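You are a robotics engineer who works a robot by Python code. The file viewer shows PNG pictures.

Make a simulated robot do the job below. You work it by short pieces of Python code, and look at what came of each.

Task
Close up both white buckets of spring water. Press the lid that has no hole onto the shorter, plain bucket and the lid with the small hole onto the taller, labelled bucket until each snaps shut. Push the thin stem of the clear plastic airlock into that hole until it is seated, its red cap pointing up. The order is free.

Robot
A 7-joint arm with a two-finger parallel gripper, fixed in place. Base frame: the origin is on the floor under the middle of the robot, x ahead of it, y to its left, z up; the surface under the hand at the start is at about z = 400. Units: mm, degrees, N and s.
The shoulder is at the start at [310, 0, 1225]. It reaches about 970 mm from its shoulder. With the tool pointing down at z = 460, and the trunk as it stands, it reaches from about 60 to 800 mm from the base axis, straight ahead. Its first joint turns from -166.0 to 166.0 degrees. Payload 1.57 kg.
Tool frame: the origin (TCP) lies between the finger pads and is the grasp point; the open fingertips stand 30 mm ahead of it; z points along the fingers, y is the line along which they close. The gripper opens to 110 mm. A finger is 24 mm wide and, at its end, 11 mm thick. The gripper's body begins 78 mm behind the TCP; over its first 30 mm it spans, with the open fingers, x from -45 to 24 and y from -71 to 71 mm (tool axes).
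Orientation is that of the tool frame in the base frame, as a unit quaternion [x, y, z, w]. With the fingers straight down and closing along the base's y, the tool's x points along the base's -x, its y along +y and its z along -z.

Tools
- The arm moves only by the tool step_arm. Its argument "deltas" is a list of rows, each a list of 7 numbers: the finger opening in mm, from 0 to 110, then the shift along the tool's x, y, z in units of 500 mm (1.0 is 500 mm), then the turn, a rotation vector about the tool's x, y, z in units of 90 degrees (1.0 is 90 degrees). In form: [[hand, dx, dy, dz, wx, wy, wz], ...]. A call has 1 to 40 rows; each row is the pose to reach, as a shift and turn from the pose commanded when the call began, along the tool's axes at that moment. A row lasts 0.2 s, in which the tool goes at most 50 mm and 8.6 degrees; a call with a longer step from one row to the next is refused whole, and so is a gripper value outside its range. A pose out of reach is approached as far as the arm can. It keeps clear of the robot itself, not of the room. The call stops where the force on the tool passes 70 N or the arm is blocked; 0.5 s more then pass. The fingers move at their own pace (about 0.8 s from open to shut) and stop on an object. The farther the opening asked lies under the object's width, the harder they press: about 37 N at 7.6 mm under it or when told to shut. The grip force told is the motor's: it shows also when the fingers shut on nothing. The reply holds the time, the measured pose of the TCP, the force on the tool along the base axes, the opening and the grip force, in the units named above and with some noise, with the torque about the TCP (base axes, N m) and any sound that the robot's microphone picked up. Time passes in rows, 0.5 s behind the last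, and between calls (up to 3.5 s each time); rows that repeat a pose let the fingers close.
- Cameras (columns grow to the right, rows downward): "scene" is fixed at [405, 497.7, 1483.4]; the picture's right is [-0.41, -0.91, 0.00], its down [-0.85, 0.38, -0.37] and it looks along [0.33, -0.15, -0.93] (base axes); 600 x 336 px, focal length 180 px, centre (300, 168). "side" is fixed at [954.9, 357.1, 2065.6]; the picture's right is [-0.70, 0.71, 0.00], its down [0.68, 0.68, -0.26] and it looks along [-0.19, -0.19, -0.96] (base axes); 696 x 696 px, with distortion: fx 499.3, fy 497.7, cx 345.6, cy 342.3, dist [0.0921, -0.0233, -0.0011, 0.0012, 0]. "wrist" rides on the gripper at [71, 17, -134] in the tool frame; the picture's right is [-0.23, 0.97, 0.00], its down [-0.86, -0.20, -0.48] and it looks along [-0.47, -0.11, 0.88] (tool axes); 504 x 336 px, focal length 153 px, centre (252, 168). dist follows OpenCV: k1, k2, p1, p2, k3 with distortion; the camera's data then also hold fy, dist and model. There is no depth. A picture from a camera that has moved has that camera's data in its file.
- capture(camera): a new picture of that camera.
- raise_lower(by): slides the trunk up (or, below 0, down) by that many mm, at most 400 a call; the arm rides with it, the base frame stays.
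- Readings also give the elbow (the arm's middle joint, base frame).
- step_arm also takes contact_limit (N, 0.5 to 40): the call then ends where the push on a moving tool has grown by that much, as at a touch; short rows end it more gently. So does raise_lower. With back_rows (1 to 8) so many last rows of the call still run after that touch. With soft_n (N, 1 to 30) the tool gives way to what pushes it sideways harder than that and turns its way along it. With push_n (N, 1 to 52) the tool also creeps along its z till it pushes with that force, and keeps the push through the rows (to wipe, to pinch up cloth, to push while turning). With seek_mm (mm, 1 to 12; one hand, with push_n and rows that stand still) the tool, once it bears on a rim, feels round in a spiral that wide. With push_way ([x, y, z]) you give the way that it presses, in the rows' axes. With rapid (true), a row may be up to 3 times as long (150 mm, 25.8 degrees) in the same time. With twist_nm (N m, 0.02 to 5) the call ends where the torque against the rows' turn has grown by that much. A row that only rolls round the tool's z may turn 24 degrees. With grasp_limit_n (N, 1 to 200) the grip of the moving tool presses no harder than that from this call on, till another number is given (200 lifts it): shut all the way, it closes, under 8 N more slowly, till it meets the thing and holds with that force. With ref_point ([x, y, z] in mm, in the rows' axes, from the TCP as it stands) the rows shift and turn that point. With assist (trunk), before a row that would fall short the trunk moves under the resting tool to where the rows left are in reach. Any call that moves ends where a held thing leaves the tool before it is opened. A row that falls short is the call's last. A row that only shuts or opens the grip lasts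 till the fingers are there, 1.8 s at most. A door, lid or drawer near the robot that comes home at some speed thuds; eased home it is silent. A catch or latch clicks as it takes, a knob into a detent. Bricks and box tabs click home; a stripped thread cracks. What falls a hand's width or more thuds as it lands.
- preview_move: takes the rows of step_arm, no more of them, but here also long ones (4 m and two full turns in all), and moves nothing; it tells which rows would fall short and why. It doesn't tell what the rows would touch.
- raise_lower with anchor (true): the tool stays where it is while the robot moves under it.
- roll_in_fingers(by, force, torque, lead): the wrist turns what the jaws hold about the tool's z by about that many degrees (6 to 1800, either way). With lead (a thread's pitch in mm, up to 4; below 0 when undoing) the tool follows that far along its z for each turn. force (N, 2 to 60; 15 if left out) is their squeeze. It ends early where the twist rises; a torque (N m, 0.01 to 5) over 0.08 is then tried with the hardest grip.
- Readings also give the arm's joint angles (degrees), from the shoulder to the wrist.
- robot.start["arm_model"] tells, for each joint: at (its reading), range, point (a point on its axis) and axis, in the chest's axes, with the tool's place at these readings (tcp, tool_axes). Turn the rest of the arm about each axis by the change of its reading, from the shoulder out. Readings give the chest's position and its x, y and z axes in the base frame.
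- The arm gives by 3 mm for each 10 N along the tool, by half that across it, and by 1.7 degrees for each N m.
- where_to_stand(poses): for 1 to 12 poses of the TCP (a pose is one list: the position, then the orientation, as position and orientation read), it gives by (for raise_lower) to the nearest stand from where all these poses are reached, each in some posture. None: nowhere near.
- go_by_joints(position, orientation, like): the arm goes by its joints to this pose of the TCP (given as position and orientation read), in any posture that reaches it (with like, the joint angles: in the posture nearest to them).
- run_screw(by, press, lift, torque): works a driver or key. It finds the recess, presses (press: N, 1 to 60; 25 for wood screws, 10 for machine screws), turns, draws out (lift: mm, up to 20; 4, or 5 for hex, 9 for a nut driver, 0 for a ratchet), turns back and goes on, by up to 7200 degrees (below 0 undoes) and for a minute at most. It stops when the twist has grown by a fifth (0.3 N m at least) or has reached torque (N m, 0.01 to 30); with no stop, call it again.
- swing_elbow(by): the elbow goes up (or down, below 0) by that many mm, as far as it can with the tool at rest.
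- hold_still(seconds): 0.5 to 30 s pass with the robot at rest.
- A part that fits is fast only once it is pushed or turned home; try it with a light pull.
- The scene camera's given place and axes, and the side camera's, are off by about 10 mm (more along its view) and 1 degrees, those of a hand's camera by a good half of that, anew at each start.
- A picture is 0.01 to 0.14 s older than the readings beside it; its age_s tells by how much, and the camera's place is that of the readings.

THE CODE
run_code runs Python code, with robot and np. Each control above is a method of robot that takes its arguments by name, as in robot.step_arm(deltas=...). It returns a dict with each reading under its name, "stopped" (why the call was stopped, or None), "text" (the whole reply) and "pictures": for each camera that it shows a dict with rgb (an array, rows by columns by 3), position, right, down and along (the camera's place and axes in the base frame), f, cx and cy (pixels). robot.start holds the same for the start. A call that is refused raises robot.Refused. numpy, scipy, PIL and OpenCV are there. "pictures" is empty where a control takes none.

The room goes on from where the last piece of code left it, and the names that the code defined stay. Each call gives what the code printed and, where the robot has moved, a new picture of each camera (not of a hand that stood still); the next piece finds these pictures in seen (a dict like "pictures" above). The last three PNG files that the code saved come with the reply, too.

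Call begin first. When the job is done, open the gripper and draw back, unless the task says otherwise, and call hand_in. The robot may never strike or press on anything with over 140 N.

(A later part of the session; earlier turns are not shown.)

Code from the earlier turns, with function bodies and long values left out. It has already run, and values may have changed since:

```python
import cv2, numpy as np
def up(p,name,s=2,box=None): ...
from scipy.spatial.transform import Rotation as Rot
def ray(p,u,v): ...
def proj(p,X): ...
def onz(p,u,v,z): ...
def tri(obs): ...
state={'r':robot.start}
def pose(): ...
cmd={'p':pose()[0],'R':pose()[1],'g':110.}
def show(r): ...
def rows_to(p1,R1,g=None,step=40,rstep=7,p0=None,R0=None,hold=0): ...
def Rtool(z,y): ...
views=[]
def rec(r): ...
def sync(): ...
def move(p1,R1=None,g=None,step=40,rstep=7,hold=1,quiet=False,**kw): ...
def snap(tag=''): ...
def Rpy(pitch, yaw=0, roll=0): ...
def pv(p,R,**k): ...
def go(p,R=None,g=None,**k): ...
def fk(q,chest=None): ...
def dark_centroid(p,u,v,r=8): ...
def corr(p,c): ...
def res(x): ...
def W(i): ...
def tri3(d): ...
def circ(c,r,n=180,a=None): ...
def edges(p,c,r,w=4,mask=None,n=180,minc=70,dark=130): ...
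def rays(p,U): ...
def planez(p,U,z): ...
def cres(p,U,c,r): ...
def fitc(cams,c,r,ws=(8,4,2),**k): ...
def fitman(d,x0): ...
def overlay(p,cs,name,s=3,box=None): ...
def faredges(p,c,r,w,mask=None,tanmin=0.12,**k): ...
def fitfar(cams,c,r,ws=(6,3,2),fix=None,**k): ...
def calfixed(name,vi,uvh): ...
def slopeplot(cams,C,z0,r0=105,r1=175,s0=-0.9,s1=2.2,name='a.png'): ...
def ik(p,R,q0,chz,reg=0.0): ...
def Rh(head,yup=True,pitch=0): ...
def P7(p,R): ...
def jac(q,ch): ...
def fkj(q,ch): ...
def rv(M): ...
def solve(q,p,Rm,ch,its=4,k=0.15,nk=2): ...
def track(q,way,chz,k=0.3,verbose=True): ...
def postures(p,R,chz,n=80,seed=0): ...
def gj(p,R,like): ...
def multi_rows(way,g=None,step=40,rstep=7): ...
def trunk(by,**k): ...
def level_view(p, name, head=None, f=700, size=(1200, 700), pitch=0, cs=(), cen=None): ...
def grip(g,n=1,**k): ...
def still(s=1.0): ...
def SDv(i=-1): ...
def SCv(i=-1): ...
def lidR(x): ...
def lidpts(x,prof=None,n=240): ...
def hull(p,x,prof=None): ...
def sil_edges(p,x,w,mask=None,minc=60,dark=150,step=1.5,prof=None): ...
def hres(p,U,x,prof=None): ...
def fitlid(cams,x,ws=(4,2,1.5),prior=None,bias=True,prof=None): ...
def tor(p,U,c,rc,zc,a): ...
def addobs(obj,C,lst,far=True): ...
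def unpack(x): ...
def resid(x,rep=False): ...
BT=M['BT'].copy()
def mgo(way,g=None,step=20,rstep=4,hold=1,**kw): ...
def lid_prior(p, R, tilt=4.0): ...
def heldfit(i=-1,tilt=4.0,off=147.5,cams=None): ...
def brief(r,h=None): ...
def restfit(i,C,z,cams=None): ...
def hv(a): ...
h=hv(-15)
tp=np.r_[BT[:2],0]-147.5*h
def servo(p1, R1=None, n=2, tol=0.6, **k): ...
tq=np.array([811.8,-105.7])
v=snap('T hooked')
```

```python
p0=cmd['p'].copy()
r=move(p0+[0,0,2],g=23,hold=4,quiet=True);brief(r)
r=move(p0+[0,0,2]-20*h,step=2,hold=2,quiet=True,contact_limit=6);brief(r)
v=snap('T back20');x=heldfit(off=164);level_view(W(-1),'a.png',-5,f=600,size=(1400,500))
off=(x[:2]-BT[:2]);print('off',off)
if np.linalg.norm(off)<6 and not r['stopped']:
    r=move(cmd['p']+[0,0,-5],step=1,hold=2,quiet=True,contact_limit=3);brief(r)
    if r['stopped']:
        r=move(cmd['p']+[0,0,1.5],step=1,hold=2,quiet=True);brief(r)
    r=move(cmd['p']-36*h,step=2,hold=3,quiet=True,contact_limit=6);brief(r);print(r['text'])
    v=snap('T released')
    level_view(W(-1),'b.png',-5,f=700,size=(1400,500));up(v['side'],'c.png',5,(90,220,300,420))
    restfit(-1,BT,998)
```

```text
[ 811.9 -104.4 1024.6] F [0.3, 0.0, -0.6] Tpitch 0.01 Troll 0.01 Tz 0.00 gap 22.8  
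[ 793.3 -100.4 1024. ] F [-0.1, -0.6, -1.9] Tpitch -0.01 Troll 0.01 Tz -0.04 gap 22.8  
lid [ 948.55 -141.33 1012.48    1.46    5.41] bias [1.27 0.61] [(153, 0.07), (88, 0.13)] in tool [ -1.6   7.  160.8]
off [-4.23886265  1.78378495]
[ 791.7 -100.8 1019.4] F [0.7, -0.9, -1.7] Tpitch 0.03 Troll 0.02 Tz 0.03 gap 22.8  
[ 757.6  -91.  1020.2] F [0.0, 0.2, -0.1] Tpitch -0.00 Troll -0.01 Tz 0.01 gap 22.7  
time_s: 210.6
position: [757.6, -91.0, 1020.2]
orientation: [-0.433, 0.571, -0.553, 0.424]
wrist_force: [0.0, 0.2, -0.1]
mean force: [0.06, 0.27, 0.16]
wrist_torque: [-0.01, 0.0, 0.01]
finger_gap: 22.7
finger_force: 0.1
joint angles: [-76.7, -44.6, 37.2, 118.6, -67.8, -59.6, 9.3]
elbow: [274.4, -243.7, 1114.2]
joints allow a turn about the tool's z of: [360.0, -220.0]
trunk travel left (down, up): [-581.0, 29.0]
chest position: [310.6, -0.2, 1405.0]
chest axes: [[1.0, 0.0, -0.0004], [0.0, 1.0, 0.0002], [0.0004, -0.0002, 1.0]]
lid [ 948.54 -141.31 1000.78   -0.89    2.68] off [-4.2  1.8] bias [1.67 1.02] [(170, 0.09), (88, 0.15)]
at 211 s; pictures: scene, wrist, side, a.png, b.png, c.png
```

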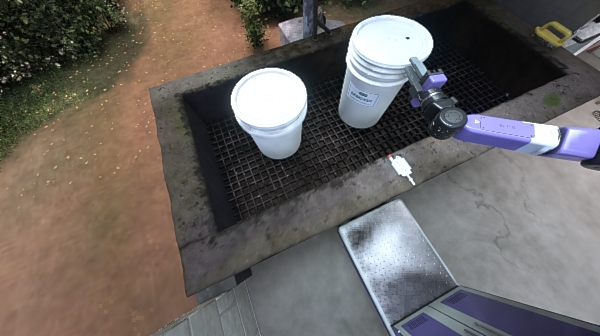

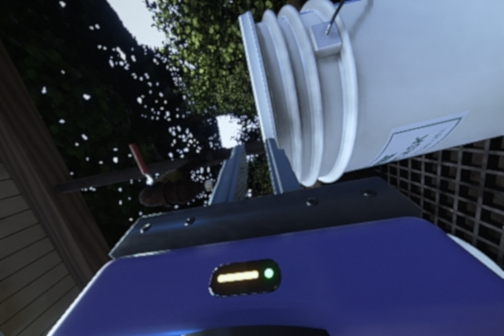

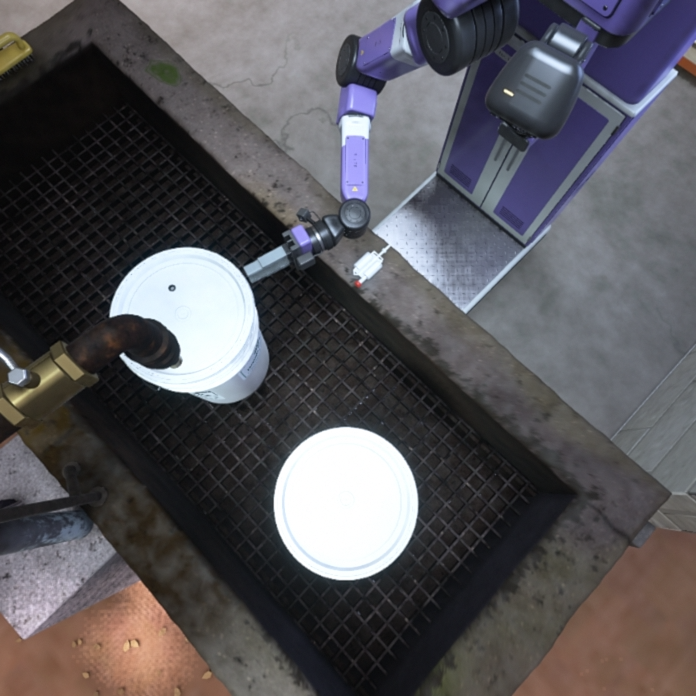

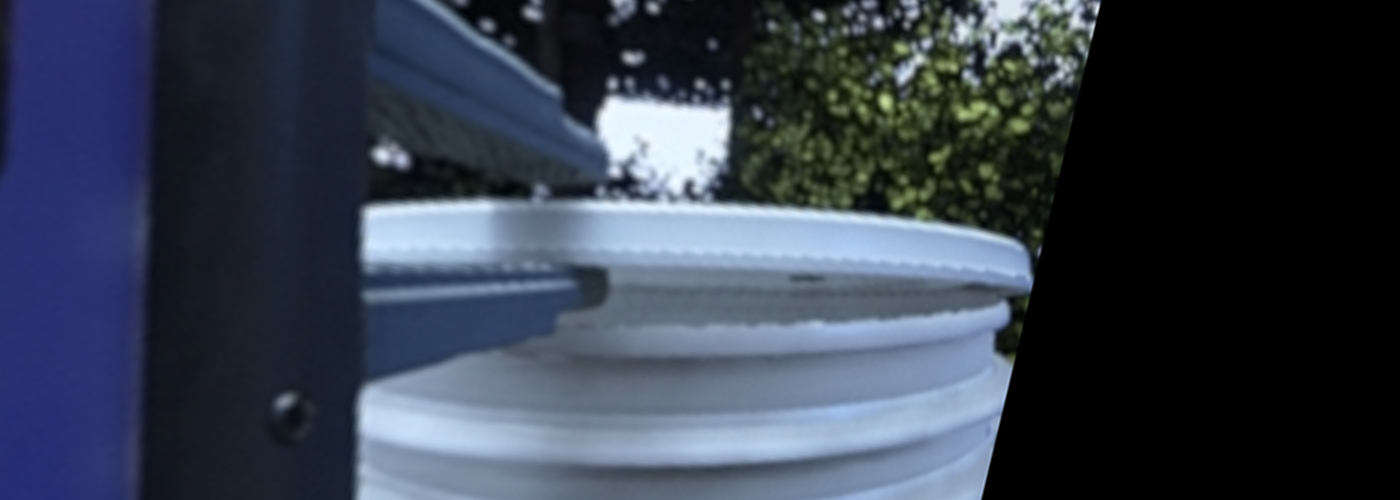

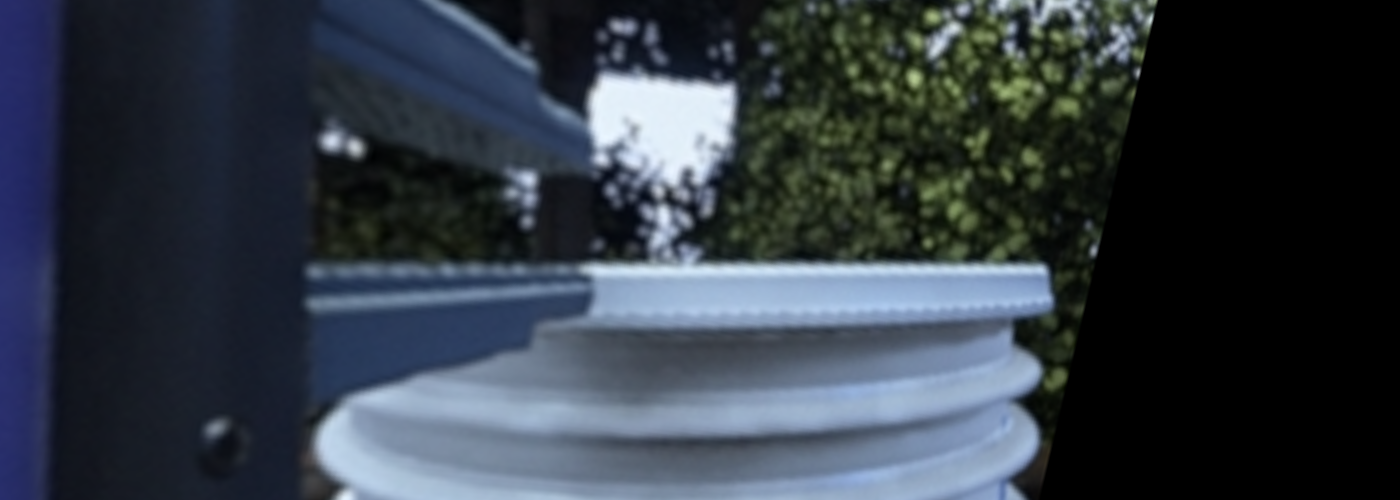

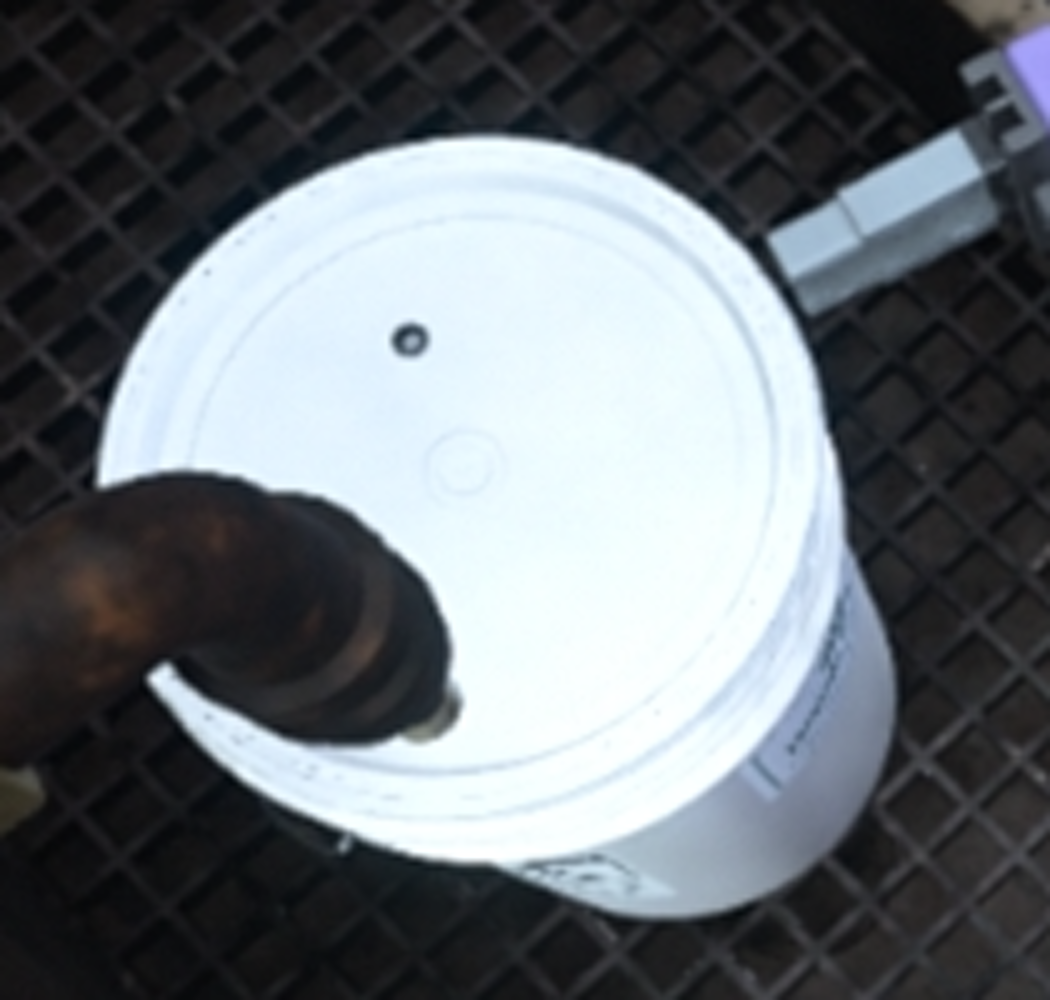

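```python
r=servo(np.r_[pose()[0][:2],1013],Rh(-15,False,0),step=4,contact_limit=4);brief(r)
pc=np.r_[BT[:2],1013]
for d in (193,190,188.5,187):
    r=servo(pc-d*h,n=1,tol=0.8,step=1.5,contact_limit=4);brief(r)
    v=snap('nudge');x=restfit(-1,BT,998)
    if r['stopped']:break
level_view(W(-1),'a.png',-5,f=700,size=(1400,500));up(v['side'],'b.png',5,(90,220,300,420))
```

```text
[ 757.8  -90.4 1013.5] F [-0.5, 1.0, -0.2] Tpitch 0.04 Troll -0.00 Tz -0.02 gap 22.7  
[ 765.5  -92.6 1012.6] F [0.3, 0.2, 0.0] Tpitch -0.01 Troll 0.00 Tz -0.04 gap 22.7  
lid [ 949.34 -142.12 1001.04   -0.88    2.32] off [-3.4  1. ] bias [1.45 0.86] [(163, 0.08), (91, 0.14)]
[ 769.2  -94.  1011.8] F [-0.1, -0.8, 0.4] Tpitch 0.01 Troll 0.03 Tz 0.01 gap 22.7  
lid [ 951.65 -142.99  995.8    -1.02    0.03] off [-1.1  0.1] bias [1.25 0.75] [(163, 0.07), (89, 0.12)]
[ 770.6  -94.5 1013.5] F [0.5, -0.1, 0.9] Tpitch 0.02 Troll 0.01 Tz 0.03 gap 22.7  
lid [ 952.9  -143.48  996.25   -0.92    0.09] off [ 0.1 -0.4] bias [1.19 0.71] [(163, 0.07), (90, 0.11)]
[ 772.5  -93.  1013.2] F [0.3, -0.6, -0.5] Tpitch -0.02 Troll -0.00 Tz 0.00 gap 22.7  
lid [ 954.   -143.73  996.18   -1.03   -0.03] off [ 1.2 -0.6] bias [1.24 0.69] [(164, 0.07), (90, 0.12)]
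at 221 s; pictures: scene, wrist, side, a.png, b.png
```

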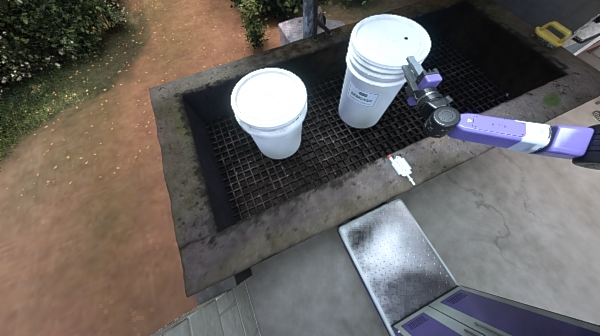

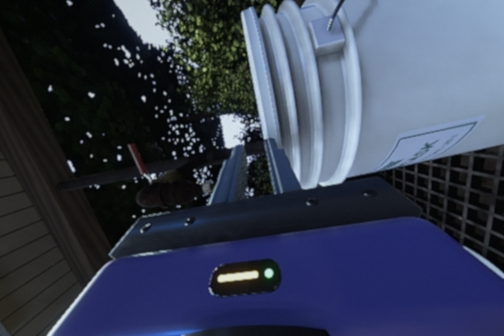

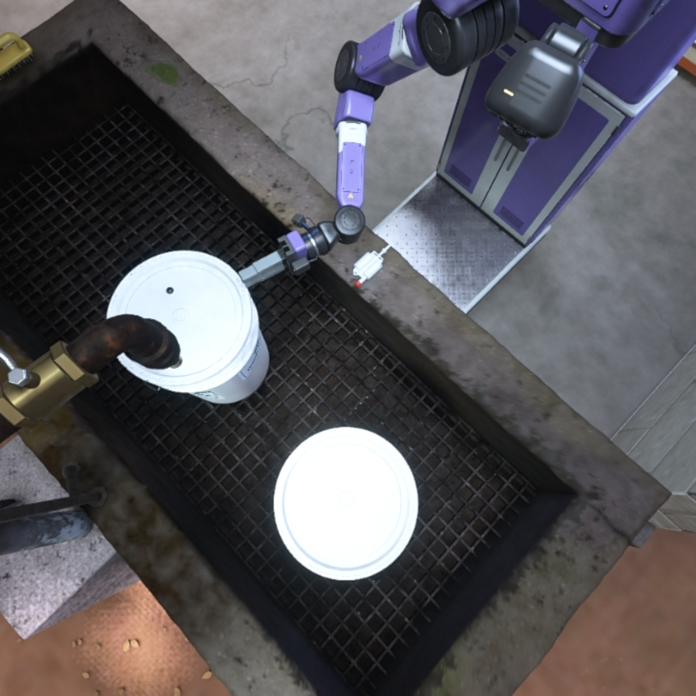

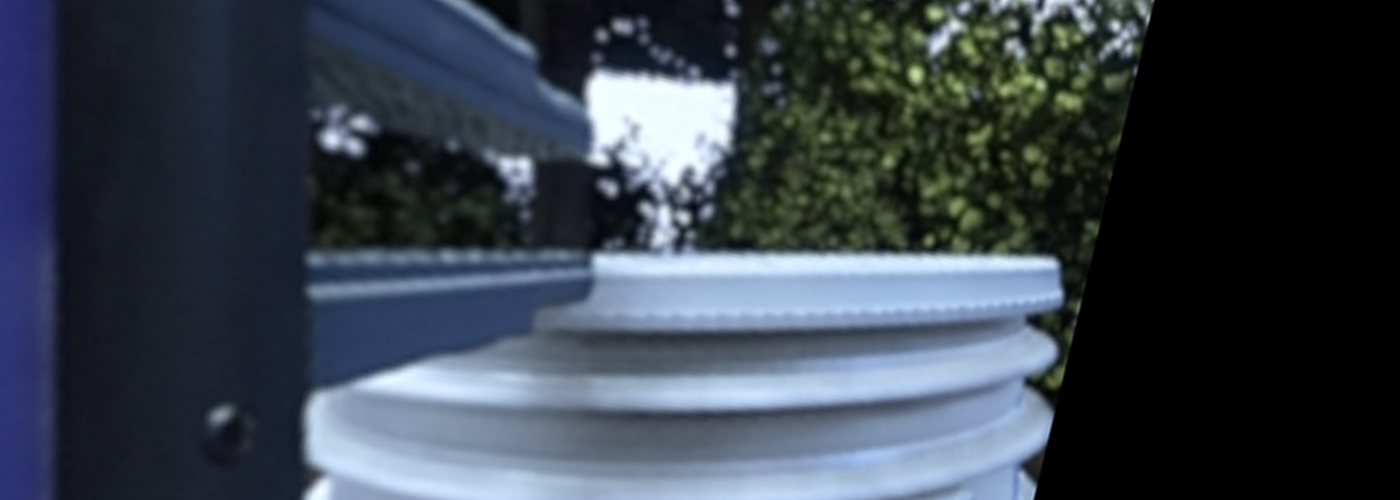

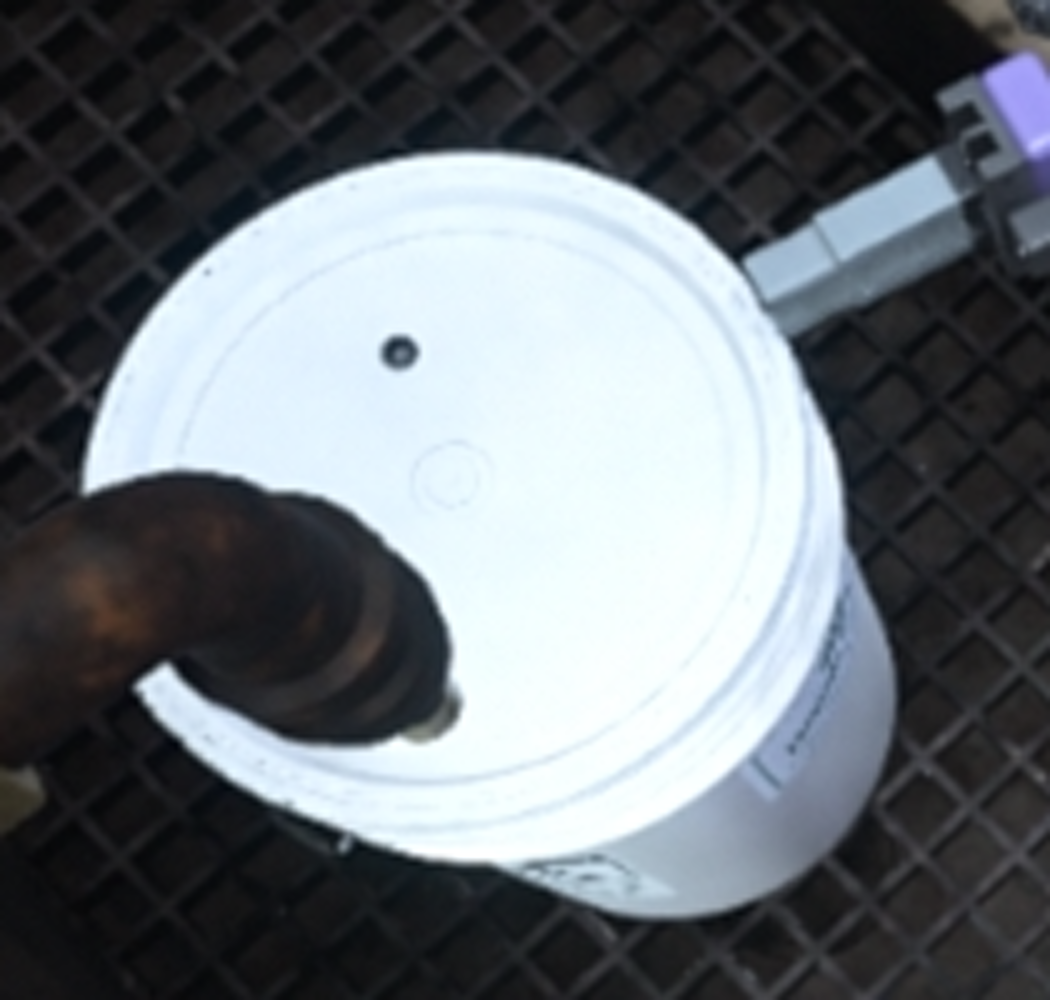

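```python
mgo([(cmd['p']-50*h,Rh(-15,False)),([700,-120,1100],Rh(-15,False,10))],step=25)
w=W(3)
print('nozzle',tri([(w,935/3,355/3),(SDv(17),177,364)]),'elbow',tri([(w,1335/3,305/3),(SDv(17),118,333)]))
q=state['r']['joint angles']
for ro in (-90,0):
    print(ro)
    track(q,[([760,-170,1100],Rpy(45,-10,-90+(ro+90)/2)),([800,-180,1100],Rpy(12,0,ro),1330),([945,-143,1060],Rpy(12,0,ro))],1405)
```

```text
t 223.0 p [699.3, -122.0, 1097.6] q [-0.466, 0.608, -0.51, 0.39] F [-0.9, 0.3, 0.6] T [0.01, -0.01, -0.04] gap 22.7 0.0 stop None
   J [-71.3, -58.9, 37.0, 141.3, -48.4, -64.5, -3.4] elbow [229.7, -302.5, 1181.8] trunk [-581.0, 29.0]
   err [-0.7 -2.  -2.4] [-0.04  0.08 -0.12]
nozzle (array([1015.9,    1.8, 1163.2]), [array([-0.2, -1.1]), array([ 0.1, -1.5])]) elbow (array([1030.4,   -0.5, 1378. ]), [array([0. , 0.3]), array([-0. ,  0.3])])
-90
   [ 760. -170. 1100.] q [-88. -73.  73. 136.  26. -68. -26.] elbow [ 333. -362. 1282.] wrist [ 591. -140. 1272.] err 0.0 margin 3
   [ 800. -180. 1100.] q [-108.  -78.  101.  110.   75.  -94.  -55.] elbow [ 462. -345. 1260.] wrist [ 749. -180. 1338.] err 0.0 margin 6
   [ 945. -143. 1060.] q [-130.  -75.  105.   80.   67.  -90.  -64.] elbow [ 579. -259. 1243.] wrist [ 894. -143. 1298.] err 0.0 margin 7
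0
   [ 760. -170. 1100.] q [-82. -51.  82. 136.  26. -79.  -3.] elbow [ 309. -297. 1164.] wrist [ 591. -140. 1272.] err 0.0 margin 3
   [ 800. -180. 1100.] q [-111.  -69.  109.  110.   69. -104.   32.] elbow [ 471. -326. 1207.] wrist [ 749. -180. 1338.] err 0.0 margin 11
   [ 945. -143. 1060.] q [-131.  -74.  107.   80.   65.  -92.   25.] elbow [ 579. -256. 1235.] wrist [ 895. -143. 1298.] err 0.0 margin 10
at 223 s; pictures: scene, wrist, side
```

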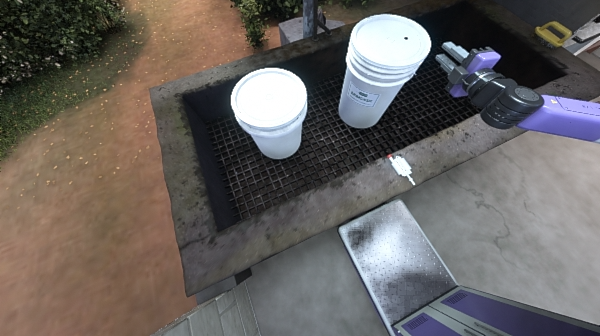

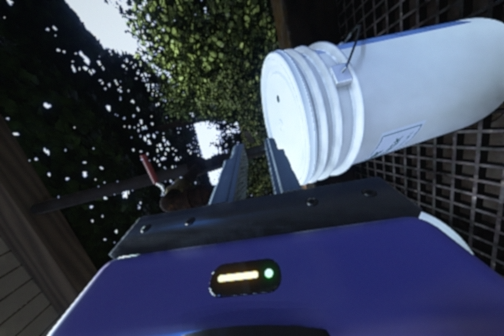

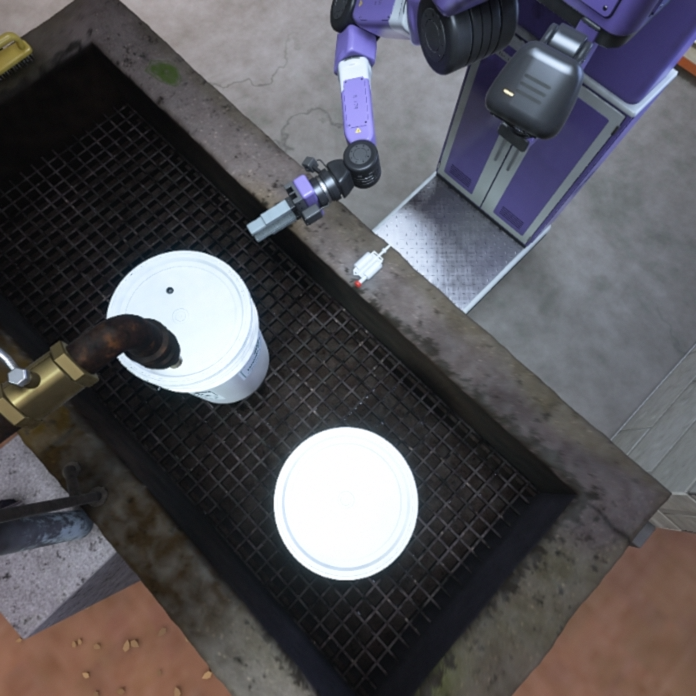

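```python
mgo([([620,-400,1130],Rpy(55,-45,-90))],step=35,rstep=6)
q0=np.array(state['r']['joint angles']);ch=np.array(state['r']['chest position'])
Rt=Rpy(15,-30,0);pt=np.array([620,-400,1130.])
q1,e,pts=solve(np.array([95,90,-95,115,-100,70,-120.]),pt,Rt.as_matrix(),ch,its=20,nk=10);print(q1.round(),e)
for s_ in np.linspace(0,1,9):
    t,R,J,pts=fkj(q0+(q1-q0)*s_,ch);print('    ',t.round(),pts[5].round(),pts[3].round())
```

```text
t 225.4 p [617.1, -401.8, 1128.2] q [-0.338, 0.821, -0.425, 0.177] F [-0.2, 0.4, 0.4] T [0.0, 0.0, 0.0] gap 22.7 0.0 stop None
   J [-55.2, -68.0, 74.4, 136.8, 15.2, -68.6, -24.0] elbow [140.8, -307.0, 1251.3] trunk [-581.0, 29.0]
   err [-2.9 -1.8 -1.8] [ 0.26 -0.01 -0.15]
[ 108.   92.  -98.  116. -101.   70. -140.] 3.2155493553843715e-13
     [ 618. -404. 1132.] [ 478. -263. 1271.] [ 141. -310. 1253.]
     [ 619. -318. 1022.] [ 447. -205. 1152.] [ 108. -179. 1133.]
     [ 712. -224. 1058.] [ 499. -122. 1115.] [ 170.  -58. 1053.]
     [ 808. -178. 1234.] [ 594.  -86. 1165.] [ 295.   -6. 1022.]
     [ 824. -132. 1450.] [ 667. -101. 1268.] [ 419.  -46. 1040.]
     [ 804.  -38. 1560.] [ 695. -135. 1366.] [ 484. -155. 1100.]
     [ 827.   15. 1482.] [ 694. -177. 1416.] [ 462. -280. 1189.]
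     [ 826. -121. 1279.] [ 666. -253. 1406.] [ 363. -366. 1298.]
     [ 620. -400. 1130.] [ 565. -369. 1365.] [ 229. -376. 1416.]
at 225 s; pictures: scene, wrist, side
```

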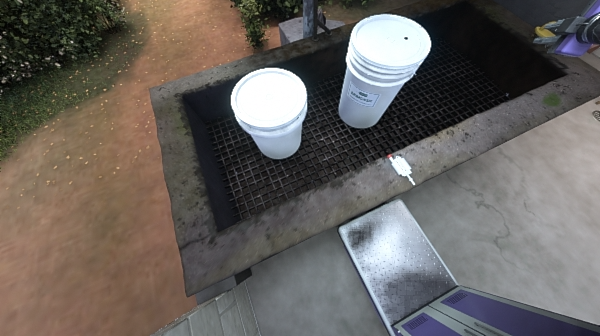

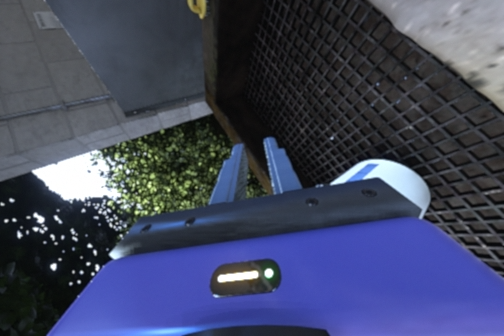

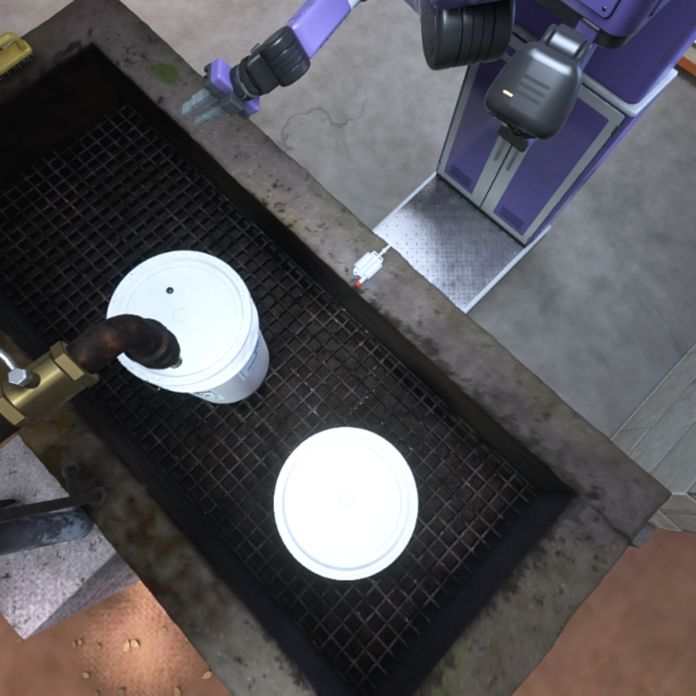

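```python
for like in ([108,92,-98,116,79,-70,40.],[120,70,-105,116,70,-90,40.],[125,60,-105,116,60,-100,40.]):
    q1,e,pts=solve(np.array(like),pt,Rt.as_matrix(),ch,its=20,nk=0);print(q1.round(),e)
    for s_ in np.linspace(0,1,7):
        t,R,J,pts=fkj(q0+(q1-q0)*s_,ch);print('    ',t.round(),pts[5].round(),pts[3].round(),'dev',np.linalg.norm(t-pt).round())
```

```text
[108.  92. -98. 116.  79. -70.  40.] 2.604892696897332e-13
     [ 618. -404. 1132.] [ 478. -263. 1271.] [ 141. -310. 1253.] dev 4.0
     [ 581. -196.  922.] [ 455. -176. 1129.] [ 119. -134. 1101.] dev 294.0
     [ 747.  -14. 1003.] [ 561.  -92. 1140.] [ 250.  -13. 1027.] dev 426.0
     [ 875.   13. 1220.] [ 666. -102. 1267.] [ 418.  -46. 1040.] dev 494.0
     [ 897.  -24. 1332.] [ 696. -148. 1389.] [ 486. -197. 1126.] dev 509.0
     [ 854. -159. 1258.] [ 680. -223. 1415.] [ 402. -344. 1259.] dev 359.0
     [ 620. -400. 1130.] [ 566. -368. 1365.] [ 229. -376. 1414.] dev 0.0
[109.  77. -87. 116.  71. -87.  36.] 2.3437142008433856e-13
     [ 618. -404. 1132.] [ 478. -263. 1271.] [ 141. -310. 1253.] dev 4.0
     [ 551. -228.  918.] [ 443. -191. 1133.] [ 106. -141. 1112.] dev 282.0
     [689. -52. 948.] [ 530. -113. 1121.] [ 215.  -16. 1034.] dev 399.0
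     [ 836.  -29. 1121.] [ 636. -126. 1220.] [ 372.  -28. 1028.] dev 429.0
     [ 878.  -90. 1247.] [ 675. -186. 1341.] [ 451. -159. 1085.] dev 420.0
     [ 829. -214. 1229.] [ 657. -258. 1395.] [ 391. -308. 1189.] dev 296.0
     [ 620. -400. 1130.] [ 566. -368. 1365.] [ 228. -366. 1320.] dev 0.0
[107.  68. -80. 116.  66. -96.  32.] 0.0
     [ 618. -404. 1132.] [ 478. -263. 1271.] [ 141. -310. 1253.] dev 4.0
     [ 535. -245.  918.] [ 436. -199. 1135.] [ 100. -146. 1119.] dev 276.0
     [653. -72. 922.] [ 512. -124. 1112.] [ 196.  -18. 1040.] dev 390.0
     [ 803.  -45. 1066.] [ 616. -134. 1194.] [ 346.  -17. 1024.] dev 404.0
     [ 857. -114. 1193.] [ 661. -199. 1310.] [ 432. -134. 1067.] dev 377.0
     [ 810. -236. 1203.] [ 645. -272. 1378.] [ 389. -280. 1153.] dev 262.0
     [ 620. -400. 1130.] [ 566. -368. 1365.] [ 239. -353. 1269.] dev 0.0
at 225 s; pictures: none, as the robot has not moved
```

```python
def sweep(qa,qb,ch,n=21):
    ta=fkj(qa,ch)[0];tb=fkj(qb,ch)[0];dev=0;zmin=1e9;dT=1e9
    for s_ in np.linspace(0,1,n):
        t,R,J,pts=fkj(qa+(qb-qa)*s_,ch);u=np.clip((t-ta)@(tb-ta)/max((tb-ta)@(tb-ta),1e-6),0,1)
        dev=max(dev,np.linalg.norm(t-ta-u*(tb-ta)));zmin=min(zmin,t[2]);dT=min(dT,np.linalg.norm(t[:2]-BT[:2]))
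    print(qb,'tcp',tb.round(),'wrist',pts[5].round(),'elbow',pts[3].round(),'z',R[:,2].round(2),'dev',round(dev),'zmin',round(zmin),'dist to tall',round(dT))
Q=[q0,np.array([-45,-4,100,120,0,-62,-10.]),np.array([125,4,-70,120,0,-62,-10.]),np.array([118,45,-85,118,40,-75,10.]),np.array([108,92,-98,116,79,-70,40.])]
for a,b in zip(Q[:-1],Q[1:]):sweep(a,b,ch)
```

```text
[-45.  -4. 100. 120.   0. -62. -10.] tcp [ 611. -475. 1039.] wrist [ 499. -300. 1165.] elbow [ 314.  -51. 1025.] z [ 0.46 -0.72 -0.52] dev 40 zmin 1039 dist to tall 421
[125.   4. -70. 120.   0. -62. -10.] tcp [ 615. -478. 1046.] wrist [ 502. -302. 1169.] elbow [ 317.  -54. 1026.] z [ 0.47 -0.72 -0.51] dev 28 zmin 1021 dist to tall 451
[118.  45. -85. 118.  40. -75.  10.] tcp [ 665. -413. 1057.] wrist [ 527. -347. 1246.] elbow [ 216. -260. 1138.] z [ 0.57 -0.27 -0.78] dev 26 zmin 1046 dist to tall 395
[108.  92. -98. 116.  79. -70.  40.] tcp [ 621. -397. 1130.] wrist [ 565. -367. 1365.] elbow [ 228. -376. 1413.] z [ 0.23 -0.12 -0.97] dev 9 zmin 1057 dist to tall 391
at 225 s; pictures: none, as the robot has not moved
```

```python
for qq in Q[1:]:
    ch=np.array(state['r']['chest position']);t,R,_,_=fkj(qq,ch)
    r=gj(t,Rot.from_matrix(R),qq)
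    if r['stopped'] or np.abs(np.array(r['joint angles'])-qq).max()>20: print('differs');break
```

```text
t 228.6 p [612.1, -475.7, 1038.9] q [0.317, 0.811, -0.287, 0.398] F [0.0, 0.1, 0.3] T [0.0, 0.04, 0.0] gap 22.7 0.1 stop None
   J [-45.9, -4.6, 100.7, 119.7, 0.4, -61.9, -9.6] elbow [310.9, -53.6, 1027.7] trunk [-581.0, 29.0]
time_s: 228.6
position: [612.1, -475.7, 1038.9]
orientation: [0.317, 0.811, -0.287, 0.398]
wrist_force: [0.0, 0.1, 0.3]
wrist_torque: [0.0, 0.04, 0.0]
finger_gap: 22.7
finger_force: 0.1
joint angles: 
t 235.7 p [614.1, -477.5, 1046.7] q [0.318, 0.808, -0.291, 0.402] F [-0.4, 0.3, 0.8] T [0.01, -0.04, -0.02] gap 22.7 0.1 stop None
   J [117.7, 3.5, -62.3, 120.1, -0.1, -62.4, -10.7] elbow [319.8, -53.1, 1026.4] trunk [-581.0, 29.0]
time_s: 235.7
position: [614.1, -477.5, 1046.7]
orientation: [0.318, 0.808, -0.291, 0.402]
wrist_force: [-0.4, 0.3, 0.8]
wrist_torque: [0.01, -0.04, -0.02]
finger_gap: 22.7
finger_force: 0.1
joint ang
t 238.0 p [662.8, -411.6, 1056.7] q [0.172, 0.928, -0.087, 0.32] F [-0.5, 0.4, -0.3] T [-0.02, 0.0, -0.02] gap 22.7 0.1 stop None
   J [117.8, 43.3, -83.5, 118.3, 39.4, -76.7, 8.4] elbow [219.9, -252.5, 1132.7] trunk [-581.0, 29.0]
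time_s: 238.0
position: [662.8, -411.6, 1056.7]
orientation: [0.172, 0.928, -0.087, 0.32]
wrist_force: [-0.5, 0.4, -0.3]
wrist_torque: [-0.02, 0.0, -0.02]
finger_gap: 22.7
finger_force: 0.1
joint angl
t 241.3 p [619.2, -394.1, 1129.7] q [0.255, 0.959, -0.028, 0.125] F [-0.7, 0.4, -0.1] T [0.03, 0.03, -0.01] gap 22.7 0.0 stop None
   J [108.5, 90.6, -95.5, 116.3, 79.1, -72.8, 39.4] elbow [226.1, -375.9, 1398.6] trunk [-581.0, 29.0]
time_s: 241.3
position: [619.2, -394.1, 1129.7]
orientation: [0.255, 0.959, -0.028, 0.125]
wrist_force: [-0.7, 0.4, -0.1]
wrist_torque: [0.03, 0.03, -0.01]
finger_gap: 22.7
finger_force: 0.0
joint ang
at 241 s; pictures: scene, wrist, side
```

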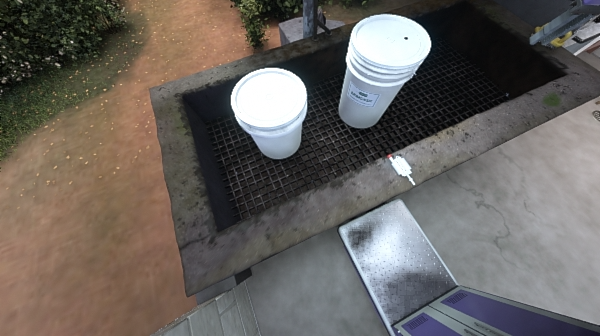

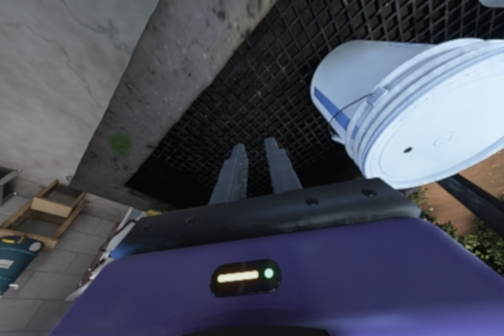

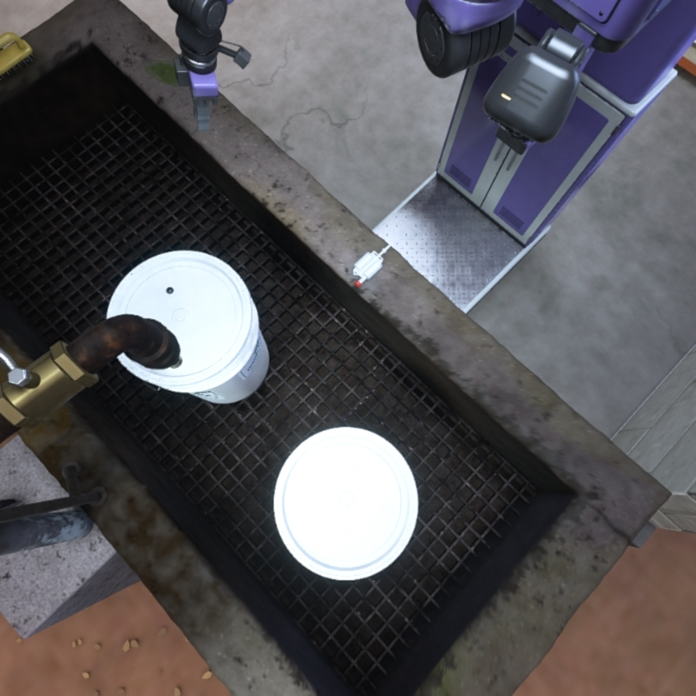

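```python
Rp=Rpy(10,10,0);zt=Rp.apply([0,0,1])
def tcp_for_tip(tip,R): return np.array(tip,float)-30*R.apply([0,0,1])
mgo([([800,-260,1110],Rp)],g=0,step=35)
r=rec(robot.raise_lower(by=-60,anchor=True));show(r)
mgo([(tcp_for_tip([952,-143,1040],Rp),Rp)],step=25)
v=snap('T press above');up(v['side'],'a.png',3,(40,130,400,430))
```

```text
t 244.8 p [799.1, -258.3, 1110.6] q [-0.086, 0.992, 0.008, 0.088] F [-0.6, -0.4, -0.1] T [0.0, 0.01, 0.01] gap 0.1 28.8 stop None
   J [77.1, 88.1, -95.5, 100.0, 84.8, -75.1, 13.7] elbow [432.8, -363.4, 1384.1] trunk [-573.0, 37.0]
   err [-0.9  1.7  0.6] [ 0.07 -0.13 -0.09]
t 246.4 p [799.0, -259.8, 1111.5] q [-0.086, 0.992, 0.008, 0.088] F [-0.2, 0.1, -0.8] T [0.03, 0.01, -0.06] gap 0.1 29.2 stop None
   J [77.4, 93.0, -91.2, 100.6, 90.4, -78.4, 13.5] elbow [430.7, -362.1, 1358.7] trunk [-513.0, 97.0]
t 248.4 p [945.4, -142.6, 1070.8] q [-0.087, 0.992, 0.009, 0.086] F [-0.3, 0.4, 0.2] T [0.0, 0.01, 0.01] gap 0.1 29.0 stop None
   J [50.0, 90.9, -93.9, 76.9, 88.8, -76.9, 17.4] elbow [583.7, -269.6, 1330.9] trunk [-513.0, 97.0]
   err [-1.5  1.3  1.3] [0.15 0.1  0.04]
at 248 s; pictures: scene, wrist, side, a.png
```

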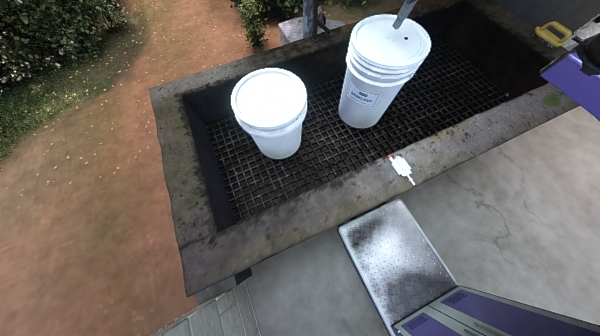

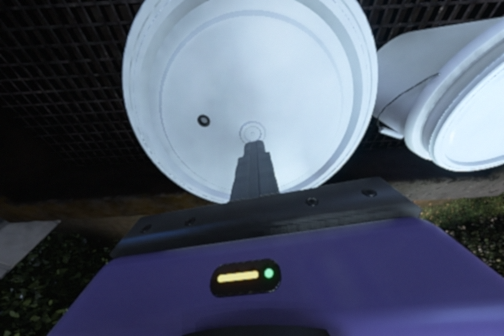

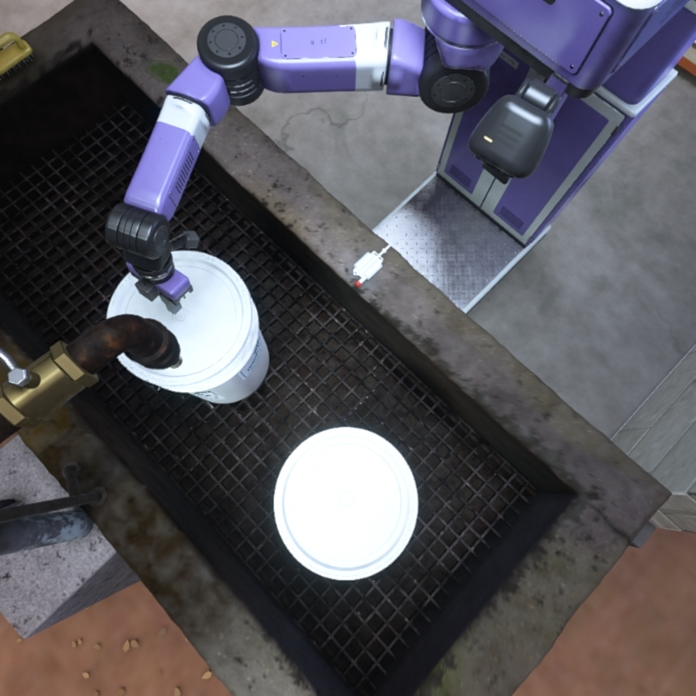

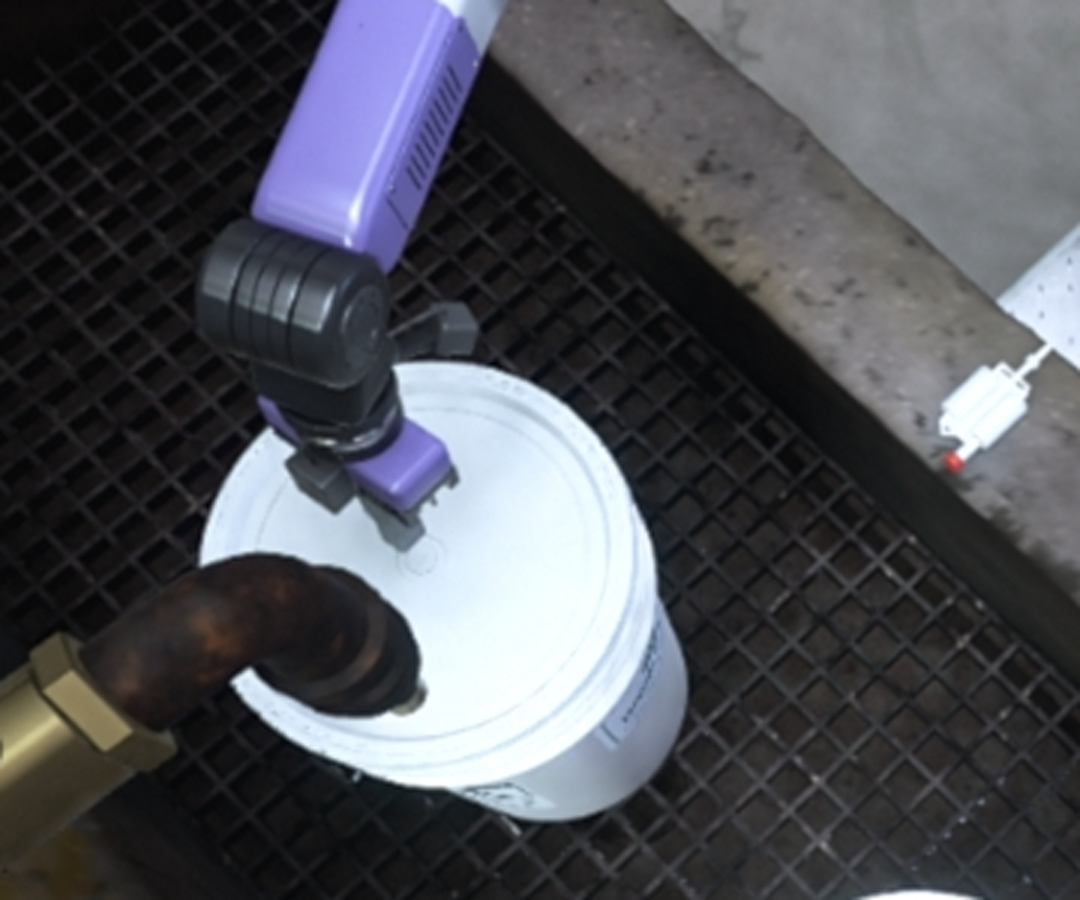

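```python
def sounds(r): return [l for l in r['text'].split('\n') if not any(l.startswith(k) for k in ('time_s','position','orientation','wrist_','finger_','joint','elbow','trunk','chest','mean force'))]
def b2(r): print(r['position'],'F',r['wrist_force'],'T',r['wrist_torque'],'gap',r['finger_gap'],sounds(r))
c=np.r_[BT[:2],0]+10*hv(10)
r=move(tcp_for_tip(c+[0,0,1005],Rp),Rp,step=10,quiet=True,contact_limit=5);b2(r)
r=move(tcp_for_tip(c+[0,0,985],Rp),Rp,step=1.5,quiet=True,contact_limit=4);b2(r)
v=snap('T touch')
def press(n,rows=10,R=None):
    R=pose()[1];z=R.apply([0,0,1]);d=np.array([0,0,-1.])-z*z[2];d/=np.linalg.norm(d)
    r=rec(robot.step_arm(deltas=[[float(cmd['g']),0,0,0,0,0,0]]*rows,push_n=n,push_way=[float(a) for a in R.inv().apply(d)]));b2(r);sync();return r
for n in (15,30):
    r=press(n)
```

```text
[955.8, -141.0, 1034.6] F [-0.8, 0.6, 0.2] T [-0.02, -0.01, 0.0] gap 0.1 []
!!  time_s: 253.2
position: [957.1, -141.1, 1021.8]
orientation: [-0.086, 0.992, 0.008, 0.088]
wrist_force: [-0.3, -0.6, 1.7]
wrist_torque: [-0.01, 0.02, 0.03]
finger_gap: 0.1
finger_force: 28.6
joint angles: [47.8, 86.3, -95.2, 72.6, 85.3, -74.2, 15.7]
elbow: [593.4, -256.0, 1301.9]
joints allow a turn about the tool's z of: [160.0, -180.0]
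trunk travel left (down, up): [-503.0, 107.0]
chest position: [310.7, 1.0, 1327.2]
chest axes: [[1.0, 0.0, -0.0007], [0.0, 1.0, 0.0004], [0.0007, -0.0004, 1.0]]
stopped in row 12: the force on the tool changed by as much as was asked; the commanded pose now lies on the row's line, as far along as the tool got
[957.1, -141.1, 1021.8] F [-0.3, -0.6, 1.7] T [-0.01, 0.02, 0.03] gap 0.1 ["stopped in row 12: the force on the tool changed by as much as was asked; the commanded pose now lies on the row's line, as far along as the tool got"]
[957.2, -141.1, 1021.7] F [-4.9, -0.8, 14.1] T [-0.07, 0.26, -0.03] gap 0.1 []
[957.3, -141.0, 1021.6] F [-6.8, 0.1, 30.2] T [-0.06, 0.42, -0.04] gap 0.1 []
at 258 s; pictures: scene, wrist, side
```

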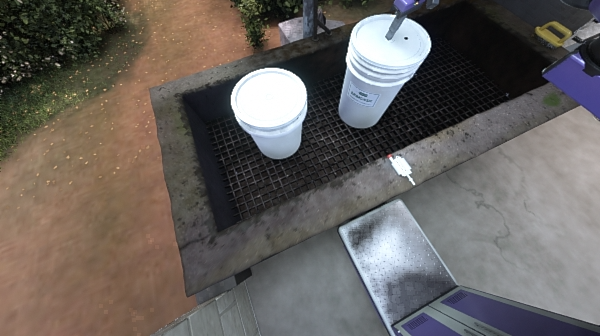

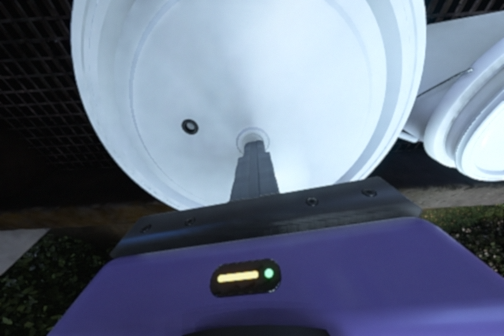

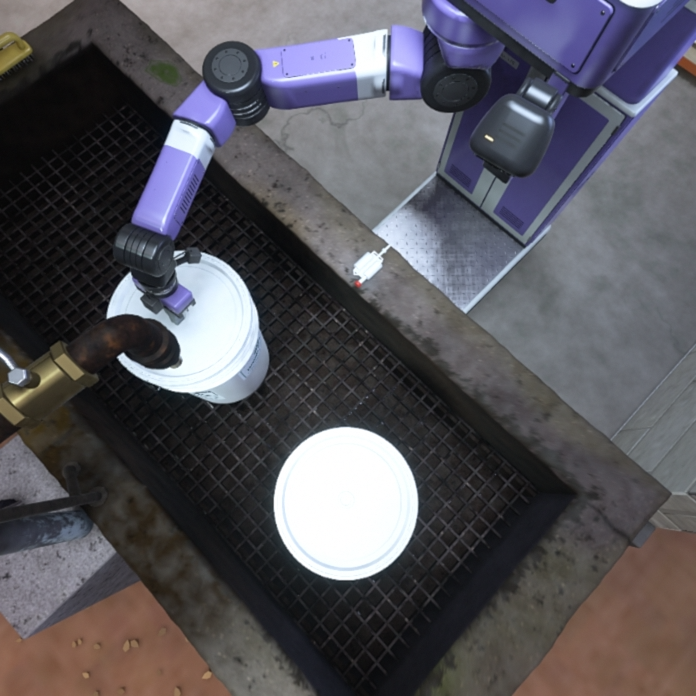

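```python
for n in (42,52):
    r=press(n,12)
    if sounds(r):break
```

```text
[957.4, -141.0, 1021.6] F [-11.8, -0.5, 42.2] T [-0.14, 0.63, -0.04] gap 0.1 []
[956.7, -141.0, 1022.5] F [-13.4, 0.6, 51.6] T [-0.06, 0.75, 0.0] gap 0.1 ['heard: snap']
at 263 s; pictures: scene, wrist, side
```

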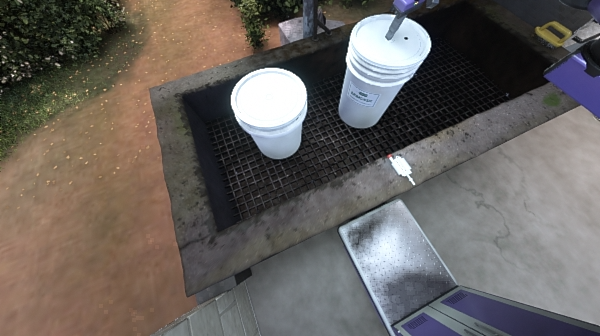

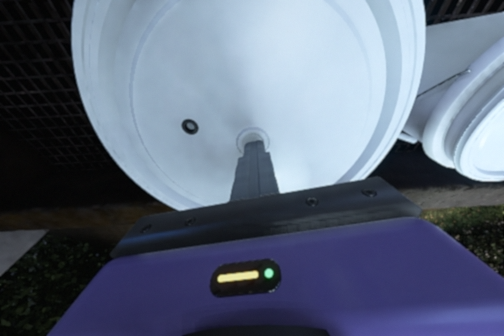

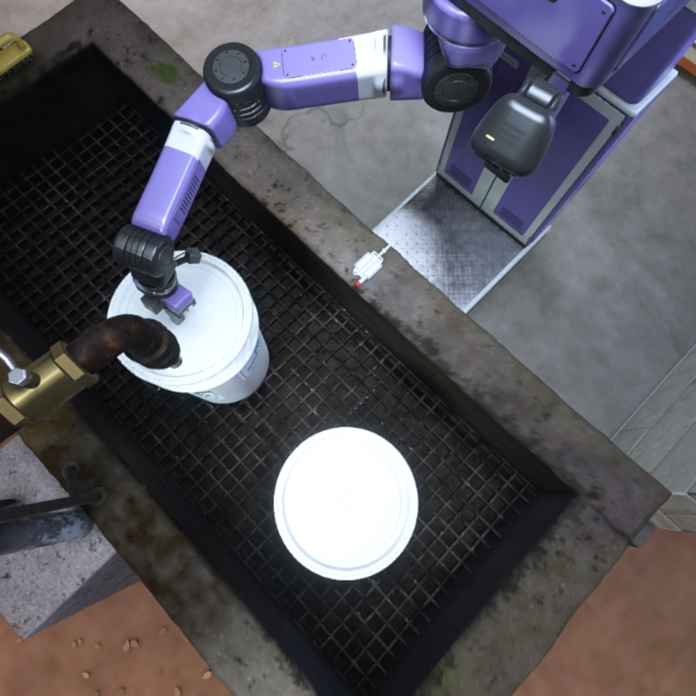

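```python
def lift_off(dist=60):
    R=pose()[1];z=R.apply([0,0,1]);d=np.array([0,0,-1.])-z*z[2];d/=np.linalg.norm(d);u=R.inv().apply(-d)
    ds=[4,8,12,16,22,30,45,dist,dist,dist]
    r=rec(robot.step_arm(deltas=[[float(cmd['g'])]+list(u*s_/500)+[0,0,0] for s_ in ds]));b2(r);sync()
lift_off(65)
hv_idx=[]
for p_,R_ in [([915,-205,1055],Rpy(10,10,0)),([900,-215,1050],Rpy(10,10,-70)),([880,-215,1050],Rpy(40,0,0))]:
    mgo([(p_,R_)],g=80,step=30,rstep=7,hold=3);v=snap('T hole');hv_idx.append(len(views)-1)
    up(v['wrist'],'abc'[len(hv_idx)-1]+'.png',3)
restfit(-1,BT,998)
```

```text
[954.0, -141.2, 1064.7] F [-0.4, -0.6, -1.3] T [-0.01, 0.01, 0.04] gap 0.1 []
t 266.5 p [914.7, -206.0, 1053.2] q [-0.086, 0.992, 0.009, 0.087] F [-1.1, -0.9, 0.2] T [-0.01, -0.01, 0.0] gap 79.8 0.2 stop None
   J [57.9, 86.2, -92.1, 79.4, 84.6, -77.4, 12.0] elbow [547.2, -301.5, 1311.3] trunk [-503.0, 107.0]
   err [-0.3 -1.  -1.8] [ 0.17 -0.01 -0.08]
t 269.6 p [900.8, -215.3, 1048.7] q [-0.64, 0.763, -0.045, 0.073] F [-0.2, 0.2, -0.3] T [0.0, 0.01, 0.0] gap 79.8 0.1 stop None
   J [60.4, 85.7, -93.5, 82.1, 83.8, -76.4, -57.6] elbow [532.6, -314.2, 1313.3] trunk [-514.0, 96.0]
   err [ 0.8 -0.3 -1.3] [-0.3   0.11 -0.05]
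t 272.9 p [878.4, -214.9, 1048.7] q [0.001, 0.941, 0.0, 0.339] F [0.2, 0.5, 0.3] T [0.01, 0.0, 0.03] gap 79.8 0.1 stop None
   J [79.8, 65.8, -87.6, 109.4, 48.9, -64.6, 29.8] elbow [408.7, -337.7, 1191.2] trunk [-521.0, 89.0]
   err [-1.6  0.1 -1.3] [ 0.04  0.38 -0.11]
lid [ 953.14 -142.44  996.37   -1.12   -0.26] off [0.4 0.7] bias [1.25 0.71] [(143, 0.07), (85, 0.11)]
at 273 s; pictures: scene, wrist, side, a.png, b.png, c.png
```

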